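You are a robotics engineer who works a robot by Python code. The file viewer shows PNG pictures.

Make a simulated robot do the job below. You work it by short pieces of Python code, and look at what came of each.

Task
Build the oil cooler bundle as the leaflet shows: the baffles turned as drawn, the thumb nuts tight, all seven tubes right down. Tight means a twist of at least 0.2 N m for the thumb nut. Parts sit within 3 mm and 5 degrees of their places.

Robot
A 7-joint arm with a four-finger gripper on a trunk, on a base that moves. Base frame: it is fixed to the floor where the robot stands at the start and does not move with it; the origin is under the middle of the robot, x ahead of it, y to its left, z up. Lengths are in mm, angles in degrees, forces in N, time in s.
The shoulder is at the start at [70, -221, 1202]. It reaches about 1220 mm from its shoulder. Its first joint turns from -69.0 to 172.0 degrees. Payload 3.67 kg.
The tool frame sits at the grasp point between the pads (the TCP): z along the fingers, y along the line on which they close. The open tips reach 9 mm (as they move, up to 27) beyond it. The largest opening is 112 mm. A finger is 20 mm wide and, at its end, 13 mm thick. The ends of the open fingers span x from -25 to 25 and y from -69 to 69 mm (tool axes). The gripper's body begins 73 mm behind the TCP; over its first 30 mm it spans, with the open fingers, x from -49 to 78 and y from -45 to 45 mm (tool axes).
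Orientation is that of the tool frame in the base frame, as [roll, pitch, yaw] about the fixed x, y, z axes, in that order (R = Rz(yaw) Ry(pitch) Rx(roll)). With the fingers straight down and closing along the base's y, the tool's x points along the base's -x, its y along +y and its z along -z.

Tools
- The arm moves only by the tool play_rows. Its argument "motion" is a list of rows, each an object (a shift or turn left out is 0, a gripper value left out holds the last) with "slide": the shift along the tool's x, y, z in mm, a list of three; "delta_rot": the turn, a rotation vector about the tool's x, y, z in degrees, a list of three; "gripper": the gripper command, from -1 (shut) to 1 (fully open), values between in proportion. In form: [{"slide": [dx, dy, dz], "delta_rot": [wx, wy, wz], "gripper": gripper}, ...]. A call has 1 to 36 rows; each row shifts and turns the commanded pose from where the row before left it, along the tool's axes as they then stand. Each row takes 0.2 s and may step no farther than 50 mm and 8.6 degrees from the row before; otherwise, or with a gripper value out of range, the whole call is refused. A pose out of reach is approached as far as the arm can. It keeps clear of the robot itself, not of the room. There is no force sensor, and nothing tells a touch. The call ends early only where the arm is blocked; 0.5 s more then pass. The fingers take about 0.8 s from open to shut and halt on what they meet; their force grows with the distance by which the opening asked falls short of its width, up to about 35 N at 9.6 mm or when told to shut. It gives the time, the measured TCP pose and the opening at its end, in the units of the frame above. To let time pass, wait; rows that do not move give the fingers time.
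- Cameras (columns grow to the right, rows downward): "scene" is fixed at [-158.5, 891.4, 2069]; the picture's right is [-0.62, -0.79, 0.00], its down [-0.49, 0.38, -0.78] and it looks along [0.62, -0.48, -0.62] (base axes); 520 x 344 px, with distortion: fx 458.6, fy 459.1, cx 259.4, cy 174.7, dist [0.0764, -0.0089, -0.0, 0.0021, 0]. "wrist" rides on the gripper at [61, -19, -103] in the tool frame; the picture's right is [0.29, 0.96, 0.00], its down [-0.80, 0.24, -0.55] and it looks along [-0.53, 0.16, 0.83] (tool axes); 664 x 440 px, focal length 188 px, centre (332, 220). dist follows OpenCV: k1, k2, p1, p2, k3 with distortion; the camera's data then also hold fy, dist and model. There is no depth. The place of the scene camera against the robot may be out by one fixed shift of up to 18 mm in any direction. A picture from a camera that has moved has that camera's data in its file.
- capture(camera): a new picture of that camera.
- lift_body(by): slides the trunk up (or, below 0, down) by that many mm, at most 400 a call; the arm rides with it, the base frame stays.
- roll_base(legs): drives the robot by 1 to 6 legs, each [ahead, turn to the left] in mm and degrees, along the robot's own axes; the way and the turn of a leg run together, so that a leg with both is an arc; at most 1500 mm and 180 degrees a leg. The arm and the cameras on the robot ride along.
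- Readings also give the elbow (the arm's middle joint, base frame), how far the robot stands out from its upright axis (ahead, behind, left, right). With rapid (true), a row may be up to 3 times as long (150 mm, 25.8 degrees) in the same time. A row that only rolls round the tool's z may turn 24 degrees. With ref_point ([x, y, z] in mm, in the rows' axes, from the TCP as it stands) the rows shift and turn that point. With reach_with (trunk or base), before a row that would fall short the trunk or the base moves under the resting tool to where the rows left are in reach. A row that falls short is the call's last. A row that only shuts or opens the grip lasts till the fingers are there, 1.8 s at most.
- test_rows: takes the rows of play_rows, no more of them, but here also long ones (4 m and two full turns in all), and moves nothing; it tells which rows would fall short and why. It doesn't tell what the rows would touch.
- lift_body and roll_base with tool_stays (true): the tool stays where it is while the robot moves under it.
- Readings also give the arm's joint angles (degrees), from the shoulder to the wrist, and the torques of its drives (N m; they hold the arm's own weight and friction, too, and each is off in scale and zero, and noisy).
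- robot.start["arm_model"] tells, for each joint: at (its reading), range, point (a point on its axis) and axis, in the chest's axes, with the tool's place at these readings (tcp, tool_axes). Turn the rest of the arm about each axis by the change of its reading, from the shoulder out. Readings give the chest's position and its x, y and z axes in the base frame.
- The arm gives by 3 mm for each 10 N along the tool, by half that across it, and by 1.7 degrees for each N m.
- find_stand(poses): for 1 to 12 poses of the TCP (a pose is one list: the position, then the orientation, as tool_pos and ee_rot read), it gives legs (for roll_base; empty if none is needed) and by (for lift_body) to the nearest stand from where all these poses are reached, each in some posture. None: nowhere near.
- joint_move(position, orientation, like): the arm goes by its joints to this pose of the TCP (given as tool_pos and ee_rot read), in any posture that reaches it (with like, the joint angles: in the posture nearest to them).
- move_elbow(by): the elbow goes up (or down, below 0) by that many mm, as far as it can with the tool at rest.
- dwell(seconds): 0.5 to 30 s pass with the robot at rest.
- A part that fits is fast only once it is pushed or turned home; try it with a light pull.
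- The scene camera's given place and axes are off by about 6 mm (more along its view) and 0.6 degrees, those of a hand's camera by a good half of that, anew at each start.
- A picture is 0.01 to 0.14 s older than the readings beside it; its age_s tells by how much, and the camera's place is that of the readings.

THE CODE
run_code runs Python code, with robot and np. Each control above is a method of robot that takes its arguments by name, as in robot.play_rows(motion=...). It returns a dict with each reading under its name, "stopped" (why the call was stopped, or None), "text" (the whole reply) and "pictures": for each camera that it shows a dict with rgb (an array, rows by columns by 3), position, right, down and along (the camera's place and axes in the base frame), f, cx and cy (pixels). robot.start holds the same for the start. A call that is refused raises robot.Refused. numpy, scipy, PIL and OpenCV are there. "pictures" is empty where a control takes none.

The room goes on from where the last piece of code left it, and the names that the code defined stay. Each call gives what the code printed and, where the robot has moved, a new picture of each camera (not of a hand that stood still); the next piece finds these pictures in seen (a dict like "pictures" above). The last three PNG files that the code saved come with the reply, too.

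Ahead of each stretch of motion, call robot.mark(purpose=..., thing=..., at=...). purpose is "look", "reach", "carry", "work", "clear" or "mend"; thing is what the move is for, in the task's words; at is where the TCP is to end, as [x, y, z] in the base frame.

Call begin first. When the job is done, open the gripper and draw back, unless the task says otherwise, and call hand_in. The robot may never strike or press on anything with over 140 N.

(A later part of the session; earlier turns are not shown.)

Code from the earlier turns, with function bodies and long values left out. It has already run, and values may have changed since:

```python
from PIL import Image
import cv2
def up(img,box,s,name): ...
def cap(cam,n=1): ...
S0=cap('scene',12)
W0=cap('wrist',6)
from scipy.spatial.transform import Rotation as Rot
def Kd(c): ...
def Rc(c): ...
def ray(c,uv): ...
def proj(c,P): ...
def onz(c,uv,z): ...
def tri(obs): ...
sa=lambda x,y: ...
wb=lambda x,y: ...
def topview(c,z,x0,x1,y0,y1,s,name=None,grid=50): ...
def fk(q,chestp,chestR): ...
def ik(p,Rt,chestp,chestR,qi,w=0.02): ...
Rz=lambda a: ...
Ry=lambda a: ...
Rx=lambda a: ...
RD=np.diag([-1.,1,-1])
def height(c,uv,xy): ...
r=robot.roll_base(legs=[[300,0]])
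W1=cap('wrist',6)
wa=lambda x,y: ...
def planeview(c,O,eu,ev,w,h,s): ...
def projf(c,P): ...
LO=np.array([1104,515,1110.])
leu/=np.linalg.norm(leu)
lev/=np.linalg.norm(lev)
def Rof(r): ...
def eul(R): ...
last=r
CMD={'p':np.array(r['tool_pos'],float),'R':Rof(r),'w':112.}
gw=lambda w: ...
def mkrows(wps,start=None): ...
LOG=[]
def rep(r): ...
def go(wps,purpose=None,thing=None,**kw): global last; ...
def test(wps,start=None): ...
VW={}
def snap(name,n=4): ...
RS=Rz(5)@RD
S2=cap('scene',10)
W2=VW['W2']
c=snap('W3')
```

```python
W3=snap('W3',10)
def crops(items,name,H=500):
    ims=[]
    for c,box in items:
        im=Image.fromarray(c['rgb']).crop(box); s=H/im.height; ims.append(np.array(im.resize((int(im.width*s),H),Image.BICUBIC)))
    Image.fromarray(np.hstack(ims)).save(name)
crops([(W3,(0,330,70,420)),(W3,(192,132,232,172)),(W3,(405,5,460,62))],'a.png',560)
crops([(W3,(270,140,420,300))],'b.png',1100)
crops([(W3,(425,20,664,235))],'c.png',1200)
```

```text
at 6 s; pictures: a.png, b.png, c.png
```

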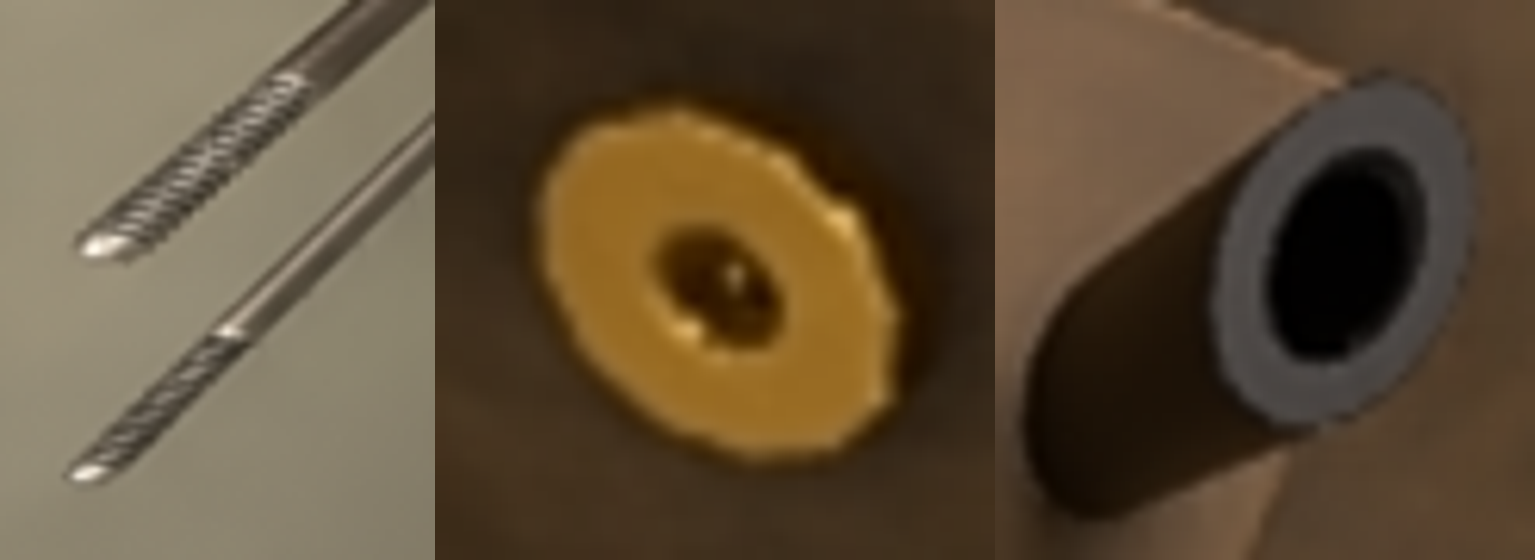

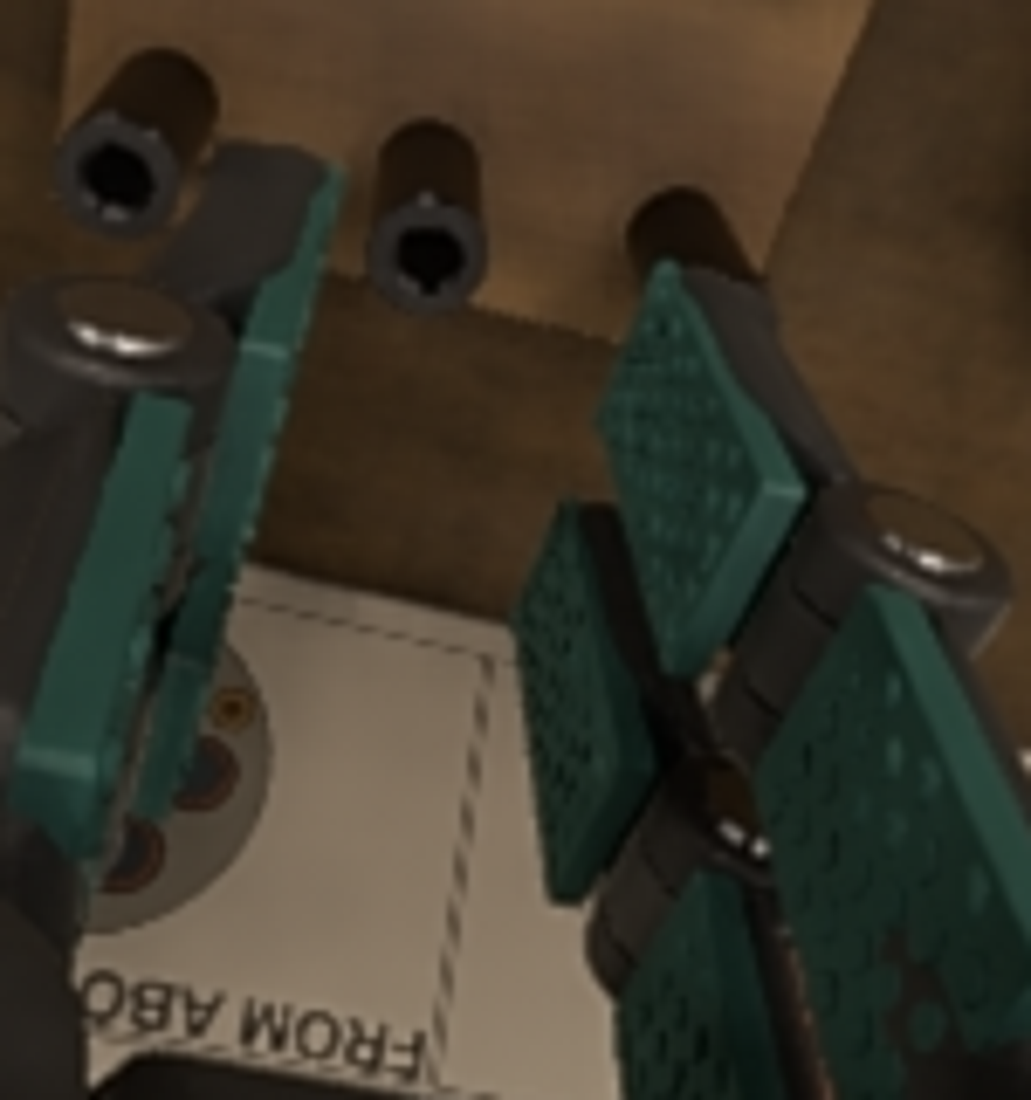

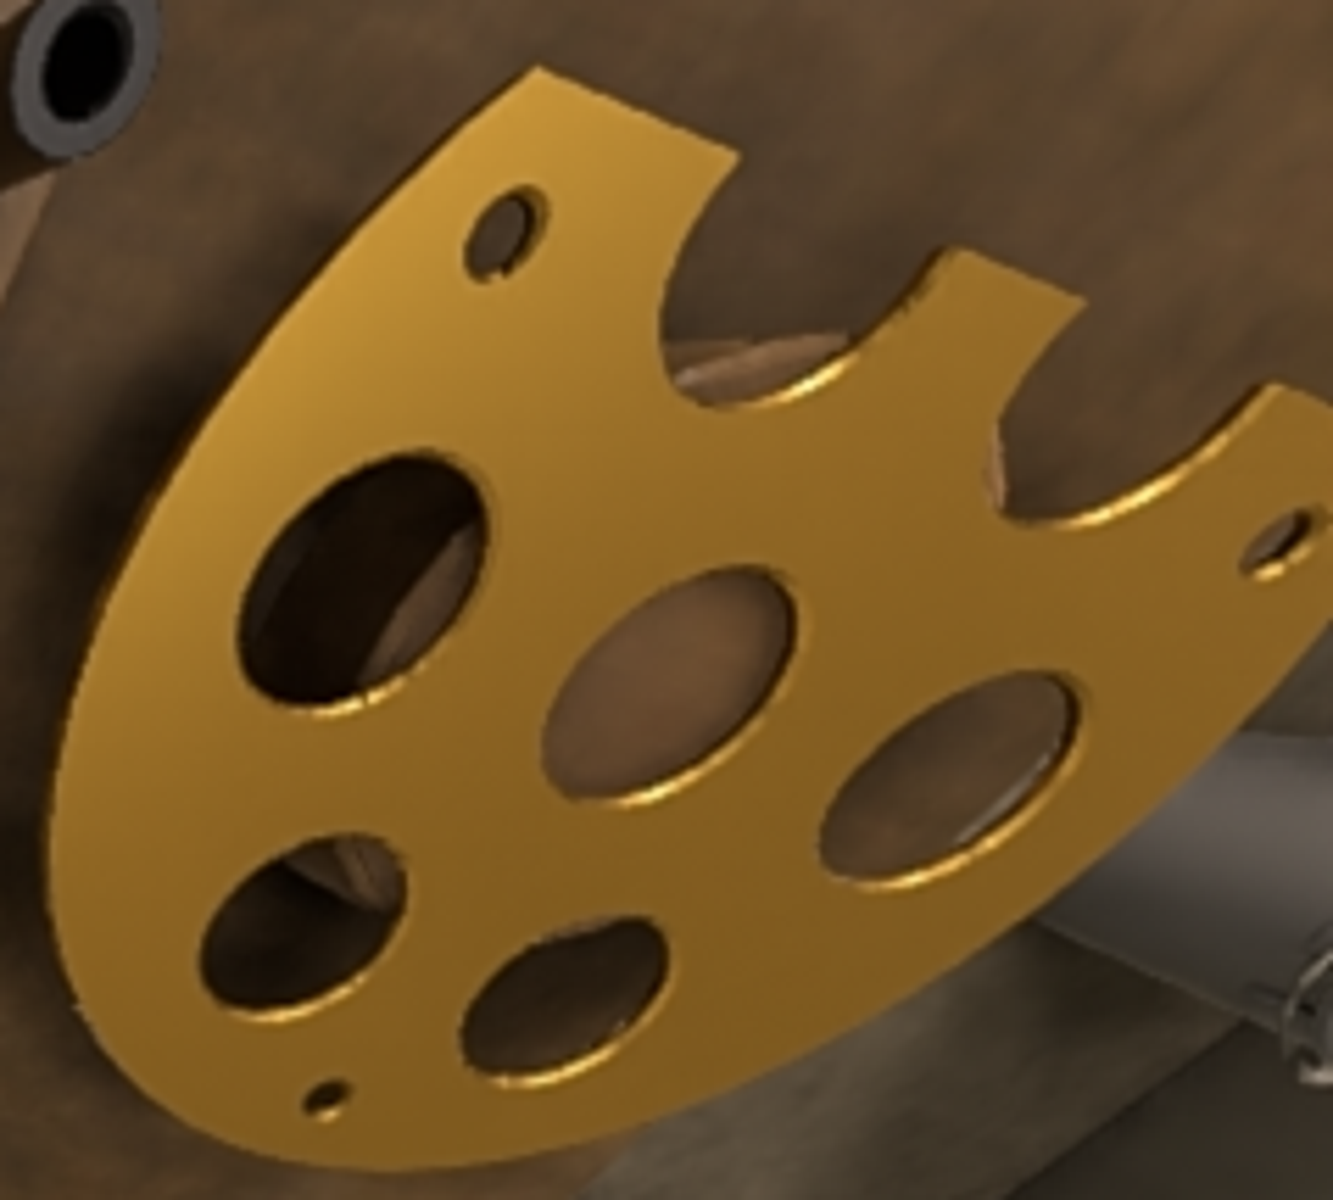

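```python
src = r'''
from scipy.ndimage import map_coordinates, gaussian_filter, gaussian_filter1d
G=dict(zero=0.,one=1.,Rb=104.,Rt=104.,RB=104.,pitch=64.,rh=18.5,rht=18.5,rs=17.5,Rrod=88.,rrh=4.7,cut=62.,spi=4.7,spo=7.7,rim=21.,rod=3.,nut=13.5,nuti=4.,tb=16.)
GFIX={'zero','one'}
CH={'yel':np.array([.5,.5,-1.]),'lum':np.array([.33,.34,.33]),'blue':np.array([-1.,0,1.]),'B':np.array([0,0,1.]),'red':np.array([1.,-1.,0])}
def circ(cg,cv,rg,n,inside,ch,pol,occ,zg='zero',zv=0.,keep=None):
    out=[]
    for a in np.arange(n)*2*np.pi/n+0.01:
        d=np.array([np.cos(a),np.sin(a),0]); 
        if keep is not None and not keep(G[cg]*np.array(cv)+G[rg]*d): continue
        out.append(dict(t=[(cg,np.array(cv,float)),(rg,d),(zg,np.array([0,0,zv]))],n=d*(1 if inside else -1),tan=np.array([-d[1],d[0],0]),ch=ch,pol=pol,occ=occ))
    return out
U=lambda a:np.array([np.cos(np.radians(a)),np.sin(np.radians(a)),0])
def model(tp):
    s=[]
    # local x points at the rod opposite the cut
    if tp=='baffle':
        k=lambda p:p[0]>-G['cut']+3
        s+=circ('zero',[0,0,0],'Rb',120,True,'yel',1,True,keep=k)
        s+=circ('zero',[0,0,0],'rh',36,False,'yel',1,True)
        for a in range(30,390,60): s+=circ('pitch',U(a),'rh',36,False,'yel',1,True,keep=k)
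        for a in (0,120,240): s+=circ('Rrod',U(a),'rrh',16,False,'yel',1,True)
        for y in (-78,-72,-66,-60,-54,-10,-5,0,5,10,54,60,66,72,78):
            s.append(dict(t=[('cut',np.array([-1.,0,0])),('one',np.array([0,y,0.])),('zero',np.zeros(3))],n=np.array([-1.,0,0]),tan=np.array([0,1.,0]),ch='yel',pol=1,occ=True))
    if tp=='top':
        s+=circ('zero',[0,0,0],'Rt',120,True,'B',1,True)
        s+=circ('zero',[0,0,0],'rht',36,False,'B',1,True)
        for a in range(30,390,60): s+=circ('pitch',U(a),'rht',36,False,'B',1,True)
        for a in (0,120,240): s+=circ('Rrod',U(a),'rrh',16,False,'B',1,True)
    if tp=='base':
        s+=circ('zero',[0,0,0],'RB',120,True,'blue',1,True)
        s+=circ('zero',[0,0,0],'rs',36,False,'lum',1,True)
        for a in range(30,390,60): s+=circ('pitch',U(a),'rs',36,False,'lum',1,True)
    if tp=='spacer': s+=circ('zero',[0,0,0],'spi',20,False,'lum',1,False)
    if tp=='tube': s+=circ('zero',[0,0,0],'rim',48,True,'ridge',1,False)
    if tp=='nut': s+=circ('zero',[0,0,0],'nut',24,True,'yel',1,True)
    return s
def rodsamples(o,campos,z0=25,z1=130):
    s=[]; Ro=Rot.from_rotvec(np.radians(o['pose'][3:])).as_matrix(); cl=Ro.T@(campos-o['pose'][:3])
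    for a in (0,120,240):
        v=cl-G['Rrod']*U(a); v[2]=0; v/=np.linalg.norm(v); d=np.array([-v[1],v[0],0])
        for z in np.arange(z0,z1,6.):
            for sg in (1,-1): s.append(dict(t=[('Rrod',U(a)),('rod',d*sg),('one',np.array([0,0,z]))],n=d*sg,tan=np.array([0,0,1.]),ch='rod',pol=1,occ=False))
    return s
HE_p=np.array([61.,-19,-103]); HE_R=None
def cam_of(v):
    c=dict(v); d=v['d']; R=Rot.from_rotvec(np.radians(d[3:])).as_matrix()@v['R0']
    c['position']=v['p0']+d[:3]; c['right'],c['down'],c['along']=R.T; return c
def orth(M):
    u,_,vt=np.linalg.svd(M); return u@vt
def prep(v):
    if 'd' not in v:
        v['d']=np.zeros(6); v['p0']=np.array(v['position'],float); v['R0']=orth(Rc(v))
    return v
def pack(s):
    gi={k:i for i,k in enumerate(G)}
    return dict(gi=np.array([[gi[t[0]] for t in e['t']] for e in s]),gv=np.array([[t[1] for t in e['t']] for e in s]),n=np.array([e['n'] for e in s]),tan=np.array([e['tan'] for e in s]),ch=np.array([e['ch'] for e in s]),occ=np.array([e['occ'] for e in s]))
def wpts(pk,pose,g):
    Ro=Rot.from_rotvec(np.radians(pose[3:])).as_matrix()
    return (g[pk['gi']][...,None]*pk['gv']).sum(1)@Ro.T+pose[:3],Ro
def find_edges(v,o,rng,minc=6):
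    c=cam_of(prep(v)); s=model(o['type'])
    if o['type']=='base' and o.get('rods',True): s=s+rodsamples(o,c['position'],*o.get('rodz',(25,130)))
    pk=pack(s); g=np.array(list(G.values())); P,Ro=wpts(pk,o['pose'],g)
    N=pk['n']@Ro.T; T=pk['tan']@Ro.T; V=c['position']-P; V/=np.linalg.norm(V,axis=1)[:,None]
    ok=(~pk['occ'])|((N*V).sum(1)<0.03)
    ok&=((P-c['position'])@c['along']>20)
    uv=projf(c,P); t2=projf(c,P+.1*T)-uv; n2=projf(c,P+.1*N)-uv
    t2/=np.linalg.norm(t2,axis=1)[:,None]+1e-9; nn=np.stack([-t2[:,1],t2[:,0]],1); nn*=np.sign((nn*n2).sum(1))[:,None]
    H,W=v['rgb'].shape[:2]; ok&=(uv[:,0]>3)&(uv[:,0]<W-4)&(uv[:,1]>3)&(uv[:,1]<H-4)
    if 'mask' in v: ok&=~v['mask'][np.clip(uv[:,1].round().astype(int),0,H-1),np.clip(uv[:,0].round().astype(int),0,W-1)]
    for (oc,orad,z0,z1) in o.get('occl',[]) + v.get('occl',[]):
        if o['type']=='tube' and np.linalg.norm(np.array(oc)-o['pose'][:2])<15: continue
        D=c['position']-P; tt=np.clip(((np.array(oc)-P[:,:2])*D[:,:2]).sum(1)/(D[:,:2]**2).sum(1),0,1)
        ta=np.clip((z0-P[:,2])/D[:,2],0,1); tb=np.clip((z1-P[:,2])/D[:,2],0,1); tt=np.clip(tt,np.minimum(ta,tb),np.maximum(ta,tb))
        Q=P+tt[:,None]*D; ok&=~((np.linalg.norm(Q[:,:2]-oc,axis=1)<orad)&(np.abs(ta-tb)>0))
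    idx=np.where(ok)[0]
    if len(idx)==0: return None
    st=0.25; ss=np.arange(-rng-2,rng+2+1e-6,st)
    XY=uv[idx,None,:]+ss[None,:,None]*nn[idx,None,:]
    if 'spl' not in v:
        from scipy.ndimage import spline_filter
        v['spl']=[spline_filter(v.get('flt',v['rgb'].astype(float))[...,k]) for k in range(3)]
    pr=np.stack([map_coordinates(v['spl'][k],[XY[...,1],XY[...,0]],order=3,prefilter=False,mode='nearest') for k in range(3)],-1)
    keep=[];off=[]
    for j,i in enumerate(idx):
        ch=pk['ch'][i]
        if ch=='ridge':
            f=pr[j]@CH['lum']; gq=(gaussian_filter1d(f,2)-gaussian_filter1d(f,8))*2
        elif ch=='rod':
            gq=np.linalg.norm(gaussian_filter1d(pr[j],1.6,axis=0,order=1),axis=1)/st/1.7
        else: gq=-gaussian_filter1d(pr[j]@CH[ch],1.6,order=1)/st
        m=int(2/st); gg=gq[m:-m]; 
        loc=[k for k in range(1,len(gg)-1) if gg[k]>=gg[k-1] and gg[k]>gg[k+1] and gg[k]>(minc if not(o['type']=='base' and ch=='lum') else 2.5)]
        if not loc: continue
        k=max(loc,key=lambda k:gg[k]*np.exp(-.5*(ss[m+k]/rng)**2))
        dd=0.5*(gg[k-1]-gg[k+1])/(gg[k-1]-2*gg[k]+gg[k+1]-1e-9)
        keep.append(i); off.append(ss[m+k]+dd*st)
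    if not keep: return None
    keep=np.array(keep); off=np.array(off)
    return dict(pk={k:a[keep] for k,a in pk.items()},nn=nn[keep],m=uv[keep]+off[:,None]*nn[keep],off=off)
def adjust(pairs,rng,freeV,freeO,freeG,extra=None,sig=0.35,verbose=True):
    """pairs: (view,obj); freeV: {view:(sp,sr)}; freeO: {obj:[idx]}"""
    E=[]
    for vn,on in pairs:
        e=find_edges(VW[vn],OB[on],rng)
        if e is not None and len(e['m'])>=4: E.append((vn,on,e))
    gk=list(G); x0=[];lab=[]
    for vn in freeV:
        for i in range(6): x0.append(VW[vn]['d'][i]); lab.append(('v',vn,i))
    for on,ii in freeO.items():
        for i in ii: x0.append(OB[on]['pose'][i]); lab.append(('o',on,i))
    for k in freeG: x0.append(G[k]); lab.append(('g',k,0))
    x=np.array(x0,float)
    def put(x):
        for val,(t,n,i) in zip(x,lab):
            if t=='v': VW[n]['d'][i]=val
            elif t=='o': OB[n]['pose'][i]=val
            else: G[n]=val
    def res1(vn,on,e,g,c):
        P,_=wpts(e['pk'],OB[on]['pose'],g); return ((projf(c,P)-e['m'])*e['nn']).sum(1)
    def prior():
        r=[]
        for vn,(sp,sr) in freeV.items(): r+=list(VW[vn]['d'][:3]/sp)+list(VW[vn]['d'][3:]/sr)
        if extra: r+=list(extra())
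        return np.array(r,float)
    offs=np.cumsum([0]+[len(e['m']) for _,_,e in E])
    for it in range(4):
        put(x); g=np.array(list(G.values())); cams={vn:cam_of(VW[vn]) for vn in set(a for a,_,_ in E)}
        r=np.concatenate([res1(vn,on,e,g,cams[vn]) for vn,on,e in E]); p=prior()
        J=np.zeros((len(r),len(x))); Jp=np.zeros((len(p),len(x)))
        for j,(t,n,i) in enumerate(lab):
            x2=x.copy(); x2[j]+=1e-3; put(x2); g2=np.array(list(G.values())); cc=dict(cams)
            if t=='v': cc[n]=cam_of(VW[n])
            for k,(vn,on,e) in enumerate(E):
                if (t=='v' and vn==n) or (t=='o' and on==n) or (t=='g' and (e['pk']['gi']==gk.index(n)).any()):
                    J[offs[k]:offs[k+1],j]=(res1(vn,on,e,g2,cc[vn])-r[offs[k]:offs[k+1]])/1e-3
            if len(p): Jp[:,j]=(prior()-p)/1e-3
        s=max(sig,rng/(2+2*it)) ; w=1/(1+(r/s)**2)/(0.8**2)
        A=J.T@(J*w[:,None])+Jp.T@Jp+np.eye(len(x))*1e-3; b=J.T@(w*r)+Jp.T@p
        x=x-np.linalg.solve(A,b)
    put(x); g=np.array(list(G.values()))
    out={}
    for vn,on,e in E:
        rr=res1(vn,on,e,g,cam_of(VW[vn])); out[(vn,on)]=(len(rr),round(float(np.median(np.abs(rr))),2))
    global LASTE,LASTSD
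    LASTE=E; LASTSD=dict(zip(lab,np.sqrt(np.diag(np.linalg.inv(A)))))
    if verbose: print(' '.join('%s/%s:%d,%.2f'%(k+v) for k,v in out.items()))
    return out
def overlay(vn,objs,name,box=None,s=2.4,edges=True):
    v=prep(VW[vn]); c=cam_of(v); H,W=v['rgb'].shape[:2]; box=box or (0,0,W,H)
    im=Image.fromarray(v['rgb']).crop(box); im=np.array(im.resize((int(im.width*s),int(im.height*s)),Image.BICUBIC))
    f=lambda uv:(int(round((uv[0]-box[0]+.5)*s-.5)),int(round((uv[1]-box[1]+.5)*s-.5)))
    for on in objs:
        o=OB[on]; sm=model(o['type'])
        if o['type']=='base': sm=sm+rodsamples(o,c['position'],0,156)
        P,_=wpts(pack(sm),o['pose'],np.array(list(G.values())))
        P=P[(P-c['position'])@c['along']>10]
        for uv in projf(c,P):
            if abs(uv).max()<3000: cv2.circle(im,f(uv),1,(0,255,255),-1)
    if name: Image.fromarray(im).save(name)
    return im
'''
open('ba.py','w').write(src); exec(src)
VW['S0']=S0
for k in VW: prep(VW[k])
ob=lambda tp,x,y,z,yaw=0:dict(type=tp,pose=np.array([x,y,z,0,0,yaw],float))
W1,W2,W3=VW['W1'],VW['W2'],VW['W3']
T=lambda *o:tri([(VW[a],wa(x,y)) for a,x,y in o])
print('A',T(('W2',1313,400),('W3',1306,340)),T(('W2',1223,502),('W3',1160,520),('W1',1504,503)),T(('W2',1279,307),('W3',1236,148)))
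print('base',T(('W1',837,605),('W3',276,613)),T(('W1',924,583),('W3',383,592),('W2',697,550)),T(('W1',767,562),('W3',106,542),('W2',532,520)),T(('W1',823,664),('W3',317,698)))
print('tips',T(('W1',977,735),('W3',38,888)),T(('W1',756,708),('W2',409,650)))
print('nut',T(('W1',1098,436),('W2',838,407),('W3',509,364)))
print('tubes',T(('W1',1335,283),('W2',762,205)),T(('W1',1410,433),('W2',920,385)))
print('sp',T(('W2',1072,363),('W3',841,262)),T(('W2',1020,443),('W3',796,424)))
print('top',onz(W2,wa(214,456),890),onz(W2,wa(258,545),890),'B',onz(W1,wa(413,130),888),onz(W1,wa(452,311),888))
```

```text
A (array([798.15, 373.44, 886.62]), [0.2, 0.2]) (array([883.95, 381.35, 891.1 ]), [1.2, 0.4, 1.6]) (array([764.13, 298.66, 883.52]), [0.5, 0.5])
base (array([1160.54,  -68.89,  862.7 ]), [0.7, 0.7]) (array([1108.55,    0.7 ,  864.94]), [0.3, 1.1, 1.2]) (array([1130.57, -147.88,  861.98]), [1.0, 0.8, 1.7]) (array([1244.16,  -55.54,  866.92]), [0.1, 0.1])
tips (array([1109.04,   -0.47, 1018.77]), [1.2, 1.2]) (array([1129.05, -147.4 , 1015.57]), [0.2, 0.2])
nut (array([935.42,  67.24, 861.66]), [0.2, 0.8, 0.7])
tubes (array([ 836.75,  -17.4 , 1021.34]), [0.1, 0.1]) (array([ 868.96,   61.18, 1021.25]), [0.1, 0.1])
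sp (array([841.24, 189.1 , 899.64]), [0.5, 0.5]) (array([901.49, 196.28, 894.36]), [1.0, 1.0])
top [1136.72 -363.57  890.  ] [1222.57 -353.45  890.  ] B [ 891.46 -397.23  888.  ] [ 976.83 -387.89  888.  ]
at 6 s; pictures: none, as the robot has not moved
```

```python
OB={'A':ob('baffle',798,373.5,887,6),'B':ob('baffle',891.5,-397,888,6),'top':ob('top',1137,-363.5,890,6.5),'base':ob('base',1160.5,-68,863.5,7.5),
'nut1':ob('nut',935.4,67.2,861.7),'tA':ob('tube',869,61,1021),'tB':ob('tube',837,-17.4,1021)}
for n,(c,uv) in {'tC':(W1,(985,163)),'tE':(W1,(655,346)),'tF':(W2,(107,733))}.items(): OB[n]=ob('tube',*onz(c,wa(*uv),1021))
OB['tD']=ob('tube',963,-64,1021)
for i,uv in enumerate([(1063,237),(1130,260),(1194,282),(1008,343),(1072,363),(1129,381),(966,430),(1020,443),(1076,458)]): OB['s%d'%i]=ob('spacer',*onz(W2,wa(*uv),897))
G.update(Rrod=86,pitch=63,Rb=101,Rt=101,RB=101,cut=61)
def gmask(v,polys):
    m=np.zeros(v['rgb'].shape[:2],np.uint8)
    body=[(180,1056),(400,760),(470,710),(540,640),(640,630),(690,700),(1010,750),(1060,720),(1140,745),(1230,860),(1365,1056)]
    for p in [body]+polys: cv2.fillPoly(m,[np.round(np.array(p)/2.4).astype(np.int32)],1)
    v['mask']=cv2.dilate(m,np.ones((5,5),np.uint8))>0
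f112=[[(330,410),(470,398),(550,355),(610,370),(600,550),(572,580),(572,640),(450,740),(378,650)],[(1018,488),(1040,492),(1135,590),(1218,630),(1150,760),(1000,760),(938,600),(965,568),(985,568)]]
gmask(W0,f112); gmask(W1,f112)
gmask(W2,[[(570,420),(640,415),(675,372),(722,378),(690,540),(650,640),(540,650)],[(920,443),(1000,520),(1060,545),(1090,740),(900,740),(860,565),(895,490)]])
gmask(W3,[[(645,440),(700,430),(722,383),(770,392),(720,590),(680,640),(580,640)],[(880,425),(915,435),(950,500),(1002,535),(1060,740),(860,740),(826,545),(855,480)]])
tubesocc=[((OB[t]['pose'][0],OB[t]['pose'][1]),23,850,1023) for t in OB if t[0]=='t' and t!='top']
for k in ['W0','W1','W2','W3']: VW[k]['occl']=tubesocc
sp=['s%d'%i for i in range(9)]
pairs=[('W0','A'),('W1','A'),('W1','B'),('W1','base'),('W1','top'),('W1','nut1'),('W2','A'),('W2','B'),('W2','top'),('W2','base'),('W2','nut1'),('W3','A'),('W3','base'),('W3','nut1')]
pairs+=[(v,t) for v in('W1','W2') for t in('tA','tB','tC','tD','tE','tF')]+[(v,s) for v in ('W2','W3') for s in sp]+[('W1','s2'),('W1','s1')]
FO={k:([0,1,2,5] if k in('A','B','top','base') else [0,1,2]) for k in OB}
def samez():
    r=[(OB[s]['pose'][2]-OB['s4']['pose'][2])/.05 for s in sp]+[(OB[t]['pose'][2]-OB['tA']['pose'][2])/.05 for t in('tB','tC','tD','tE','tF')]+[(OB['A']['pose'][2]-OB['B']['pose'][2])/.05]
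    return r
FG=['Rb','Rt','RB','pitch','rh','rht','rs','Rrod','rrh','cut','spi','rim','rod','nut']
FV={k:(1.0,0.3) for k in ['W0','W1','W2','W3']}
for rng in (3,2,1.5,1.2): adjust(pairs,rng,FV,FO,FG,samez,verbose=rng==1.2)
print({k:round(v,2) for k,v in G.items()})
for k in OB: print(k,OB[k]['pose'])
for k in FV: print(k,VW[k]['d'])
overlay('W1',OB,'a.png');overlay('W2',OB,'b.png');overlay('W3',OB,'c.png');
```

```text
W0/A:130,0.15 W1/A:68,0.17 W1/B:165,0.15 W1/base:245,0.13 W1/top:13,0.07 W1/nut1:13,0.05 W2/A:194,0.14 W2/B:28,0.17 W2/top:221,0.10 W2/base:116,0.21 W2/nut1:14,0.07 W3/A:190,0.18 W3/base:247,0.14 W3/nut1:13,0.10 W1/tA:40,0.32 W1/tB:44,0.12 W1/tC:48,0.12 W1/tD:12,0.12 W1/tE:43,0.41 W2/tA:46,0.08 W2/tB:48,0.07 W2/tC:23,0.09 W2/tD:19,0.12 W2/tE:33,0.53 W2/tF:29,0.27 W2/s0:20,0.13 W2/s1:20,0.20 W2/s2:20,0.17 W2/s3:20,0.23 W2/s4:20,0.31 W2/s5:20,0.37 W2/s6:20,0.24 W2/s7:17,0.26 W2/s8:20,0.45 W3/s1:11,0.32 W3/s2:16,0.55 W3/s3:18,0.32 W3/s4:18,0.24 W3/s5:20,0.25 W3/s6:20,0.36 W3/s7:20,0.21 W1/s2:20,0.33 W1/s1:17,0.31
{'zero': 0.0, 'one': 1.0, 'Rb': np.float64(102.55), 'Rt': np.float64(104.47), 'RB': np.float64(104.66), 'pitch': np.float64(62.04), 'rh': np.float64(18.93), 'rht': np.float64(19.0), 'rs': np.float64(19.92), 'Rrod': np.float64(86.31), 'rrh': np.float64(4.52), 'cut': np.float64(58.38), 'spi': np.float64(4.87), 'spo': 7.7, 'rim': np.float64(22.16), 'rod': np.float64(3.27), 'nut': np.float64(13.17), 'nuti': 4.0, 'tb': 16.0}
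A [799.24 376.4  885.79   0.     0.     6.97]
B [ 892.28 -399.19  885.79    0.      0.      6.68]
top [1141.62 -370.33  887.3     0.      0.      6.72]
base [1161.54  -68.45  864.33    0.      0.      7.58]
nut1 [936.77  66.9  861.31   0.     0.     0.  ]
tA [ 871.29   61.15 1022.38    0.      0.      0.  ]
tB [ 838.99  -18.3  1022.38    0.      0.      0.  ]
tC [ 845.56 -147.   1022.38    0.      0.      0.  ]
tE [ 925.9  -233.93 1022.38    0.      0.      0.  ]
tF [1300.82 -354.73 1022.38    0.      0.      0.  ]
tD [ 965.42  -65.39 1022.38    0.      0.      0.  ]
s0 [787.42 138.   897.41   0.     0.     0.  ]
s1 [782.32 183.07 897.41   0.     0.     0.  ]
s2 [776.95 227.63 897.41   0.     0.     0.  ]
s3 [846.97 145.19 897.41   0.     0.     0.  ]
s4 [841.4  189.78 897.41   0.     0.     0.  ]
s5 [836.17 234.34 897.41   0.     0.     0.  ]
s6 [906.67 152.29 897.41   0.     0.     0.  ]
s7 [901.56 197.3  897.41   0.     0.     0.  ]
s8 [896.15 241.29 897.41   0.     0.     0.  ]
W0 [-0.02 -0.24 -0.36 -0.1   0.13 -0.16]
W1 [ 0.06  0.76 -0.73 -0.23 -0.03  0.02]
W2 [ 0.48 -0.95  1.11 -0.17  0.06 -0.07]
W3 [-0.52  0.43 -0.02 -0.14  0.01 -0.08]
at 6 s; pictures: a.png, b.png, c.png
```

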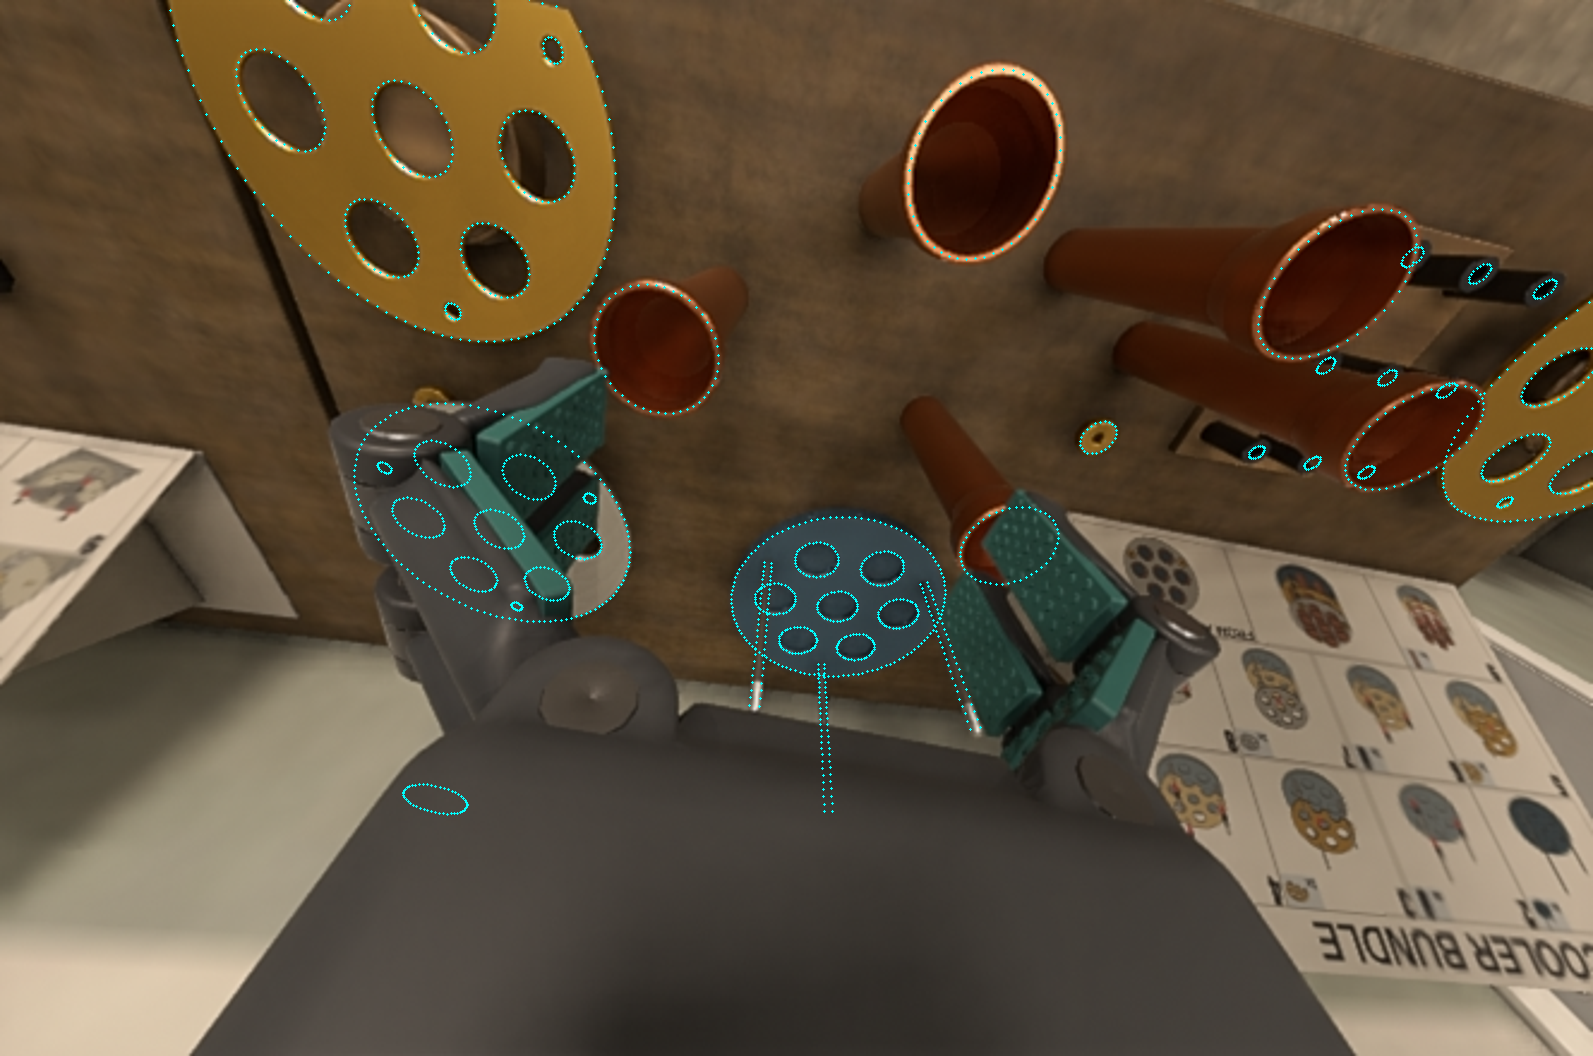

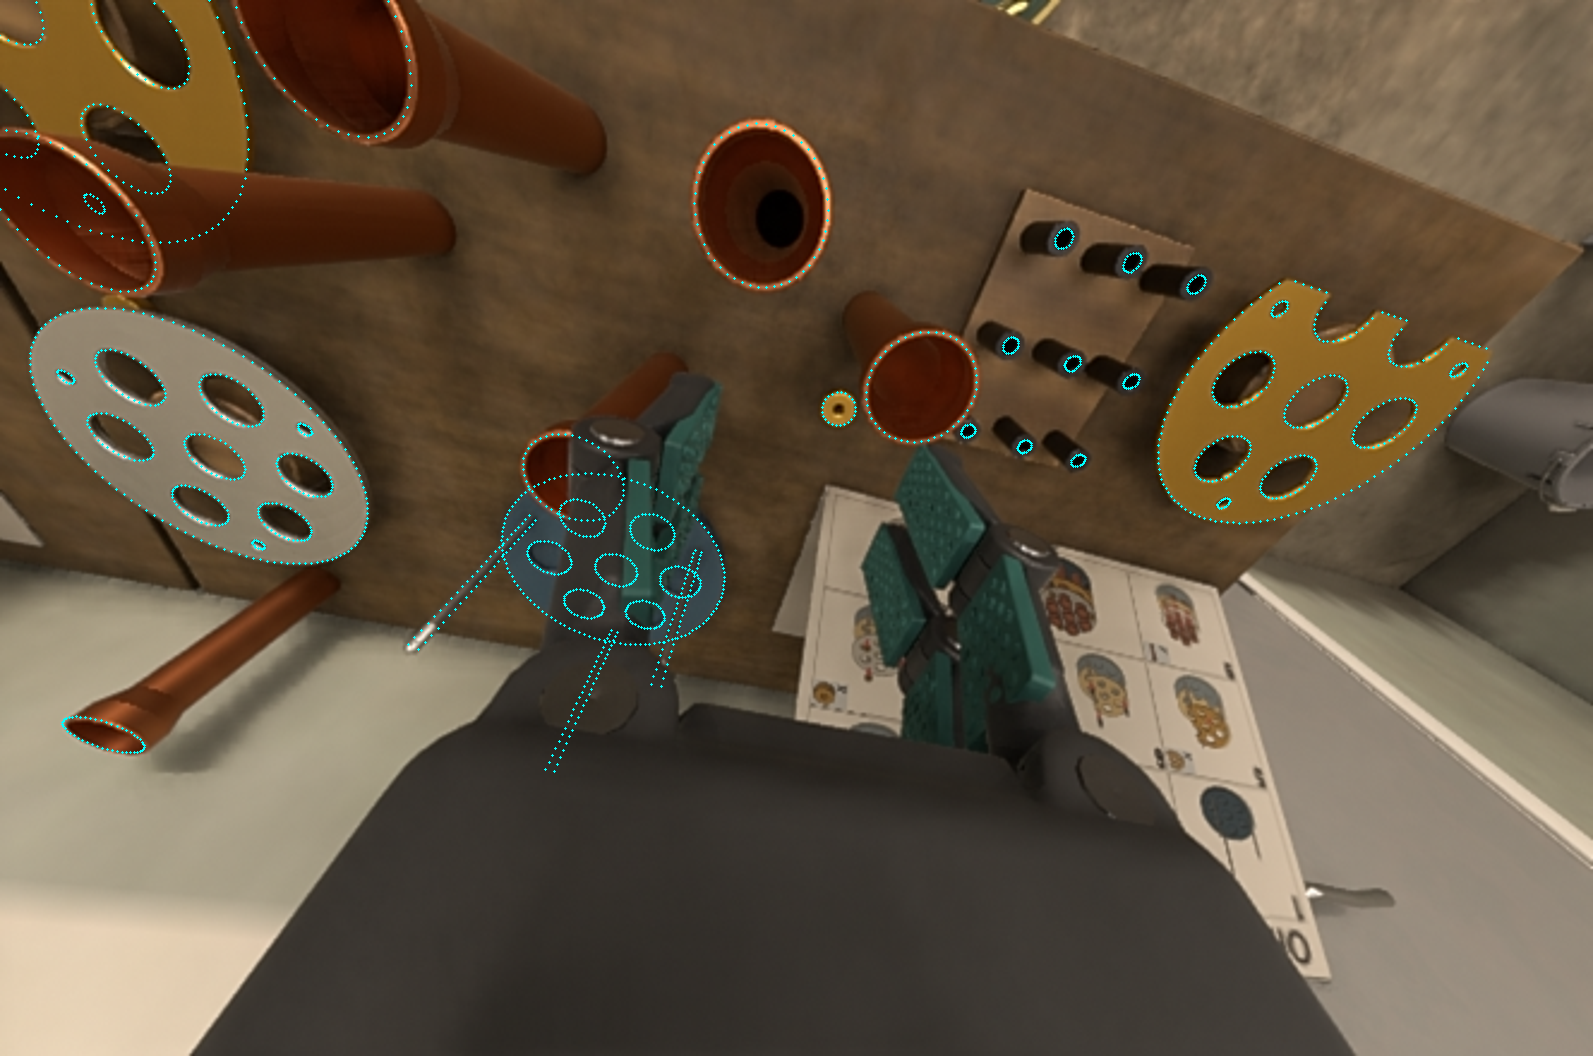

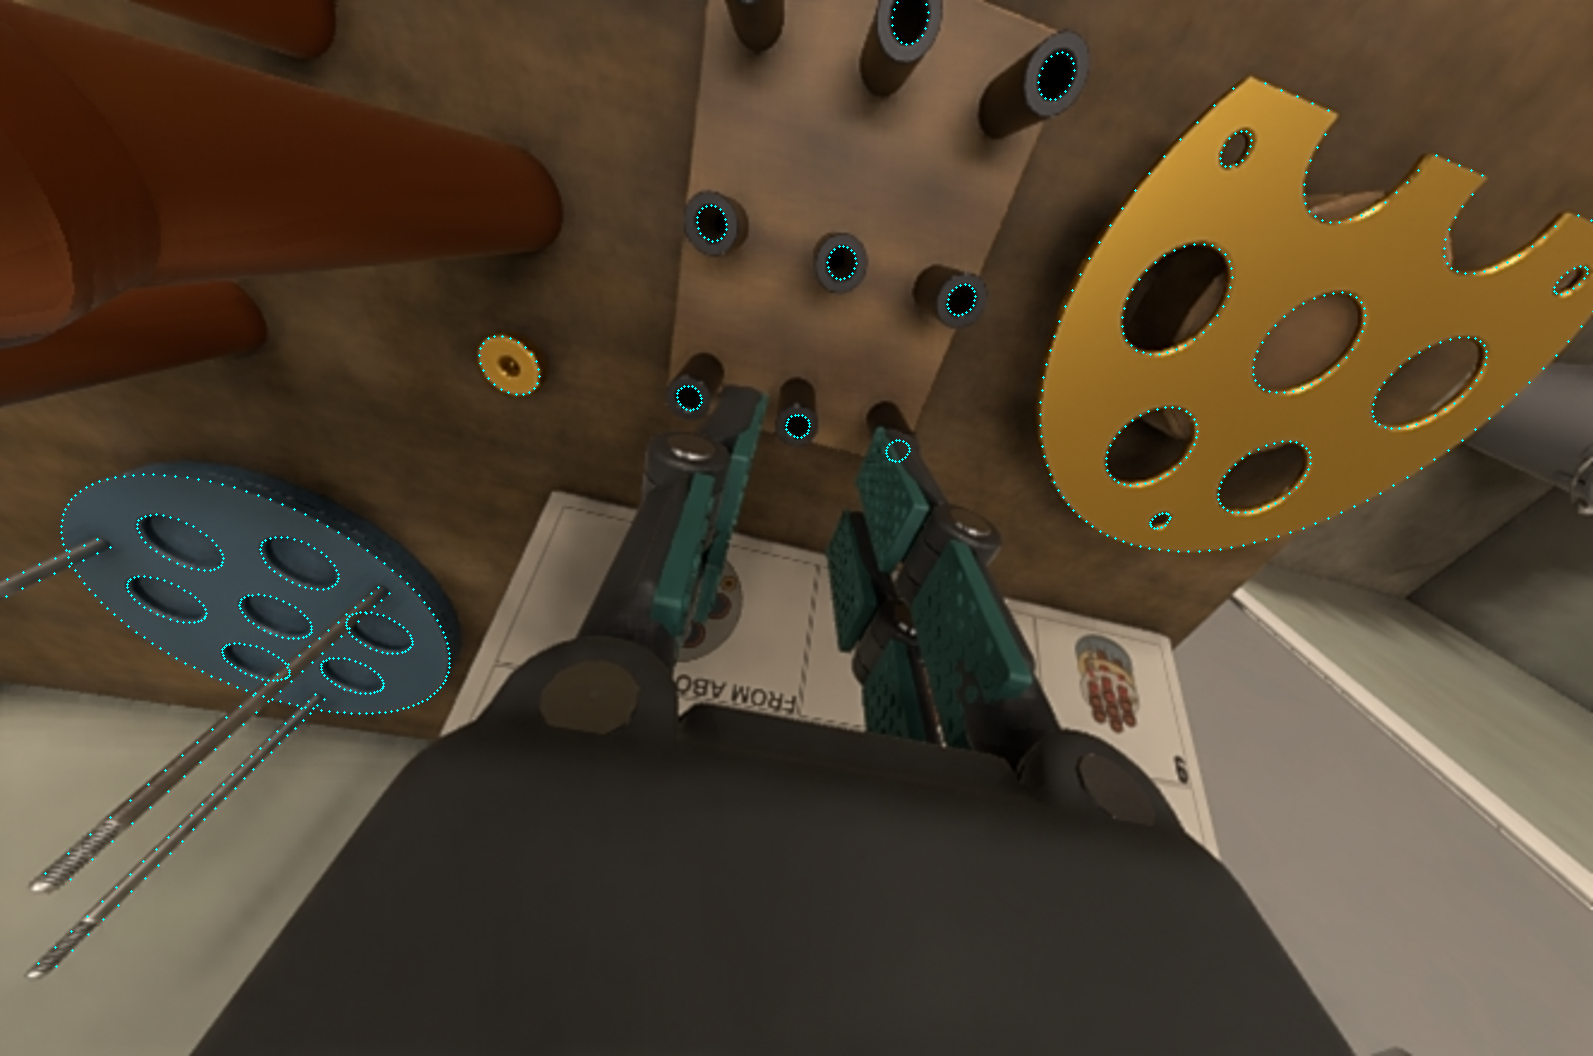

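```python
def gridcrop(c,box,s,name=None,gam=1.0,step=10):
    im=Image.fromarray(c['rgb']).crop(box); im=np.array(im.resize((int(im.width*s),int(im.height*s)),Image.BICUBIC))
    im=(255*(im/255.)**gam).astype(np.uint8)
    if name: Image.fromarray(im).save(name)
    return im
a=gridcrop(W1,(190,140,270,240),10,gam=.75); b=gridcrop(W1,(385,200,475,320),10,gam=.75)
a=np.pad(a,((0,200),(0,0),(0,0))); Image.fromarray(np.hstack([a,b])).save('a.png')
gridcrop(W2,(260,150,420,290),10,'b.png',gam=.7);
gridcrop(W3,(280,150,400,280),10,'c.png',gam=.7);
```

```text
at 6 s; pictures: a.png, b.png, c.png
```

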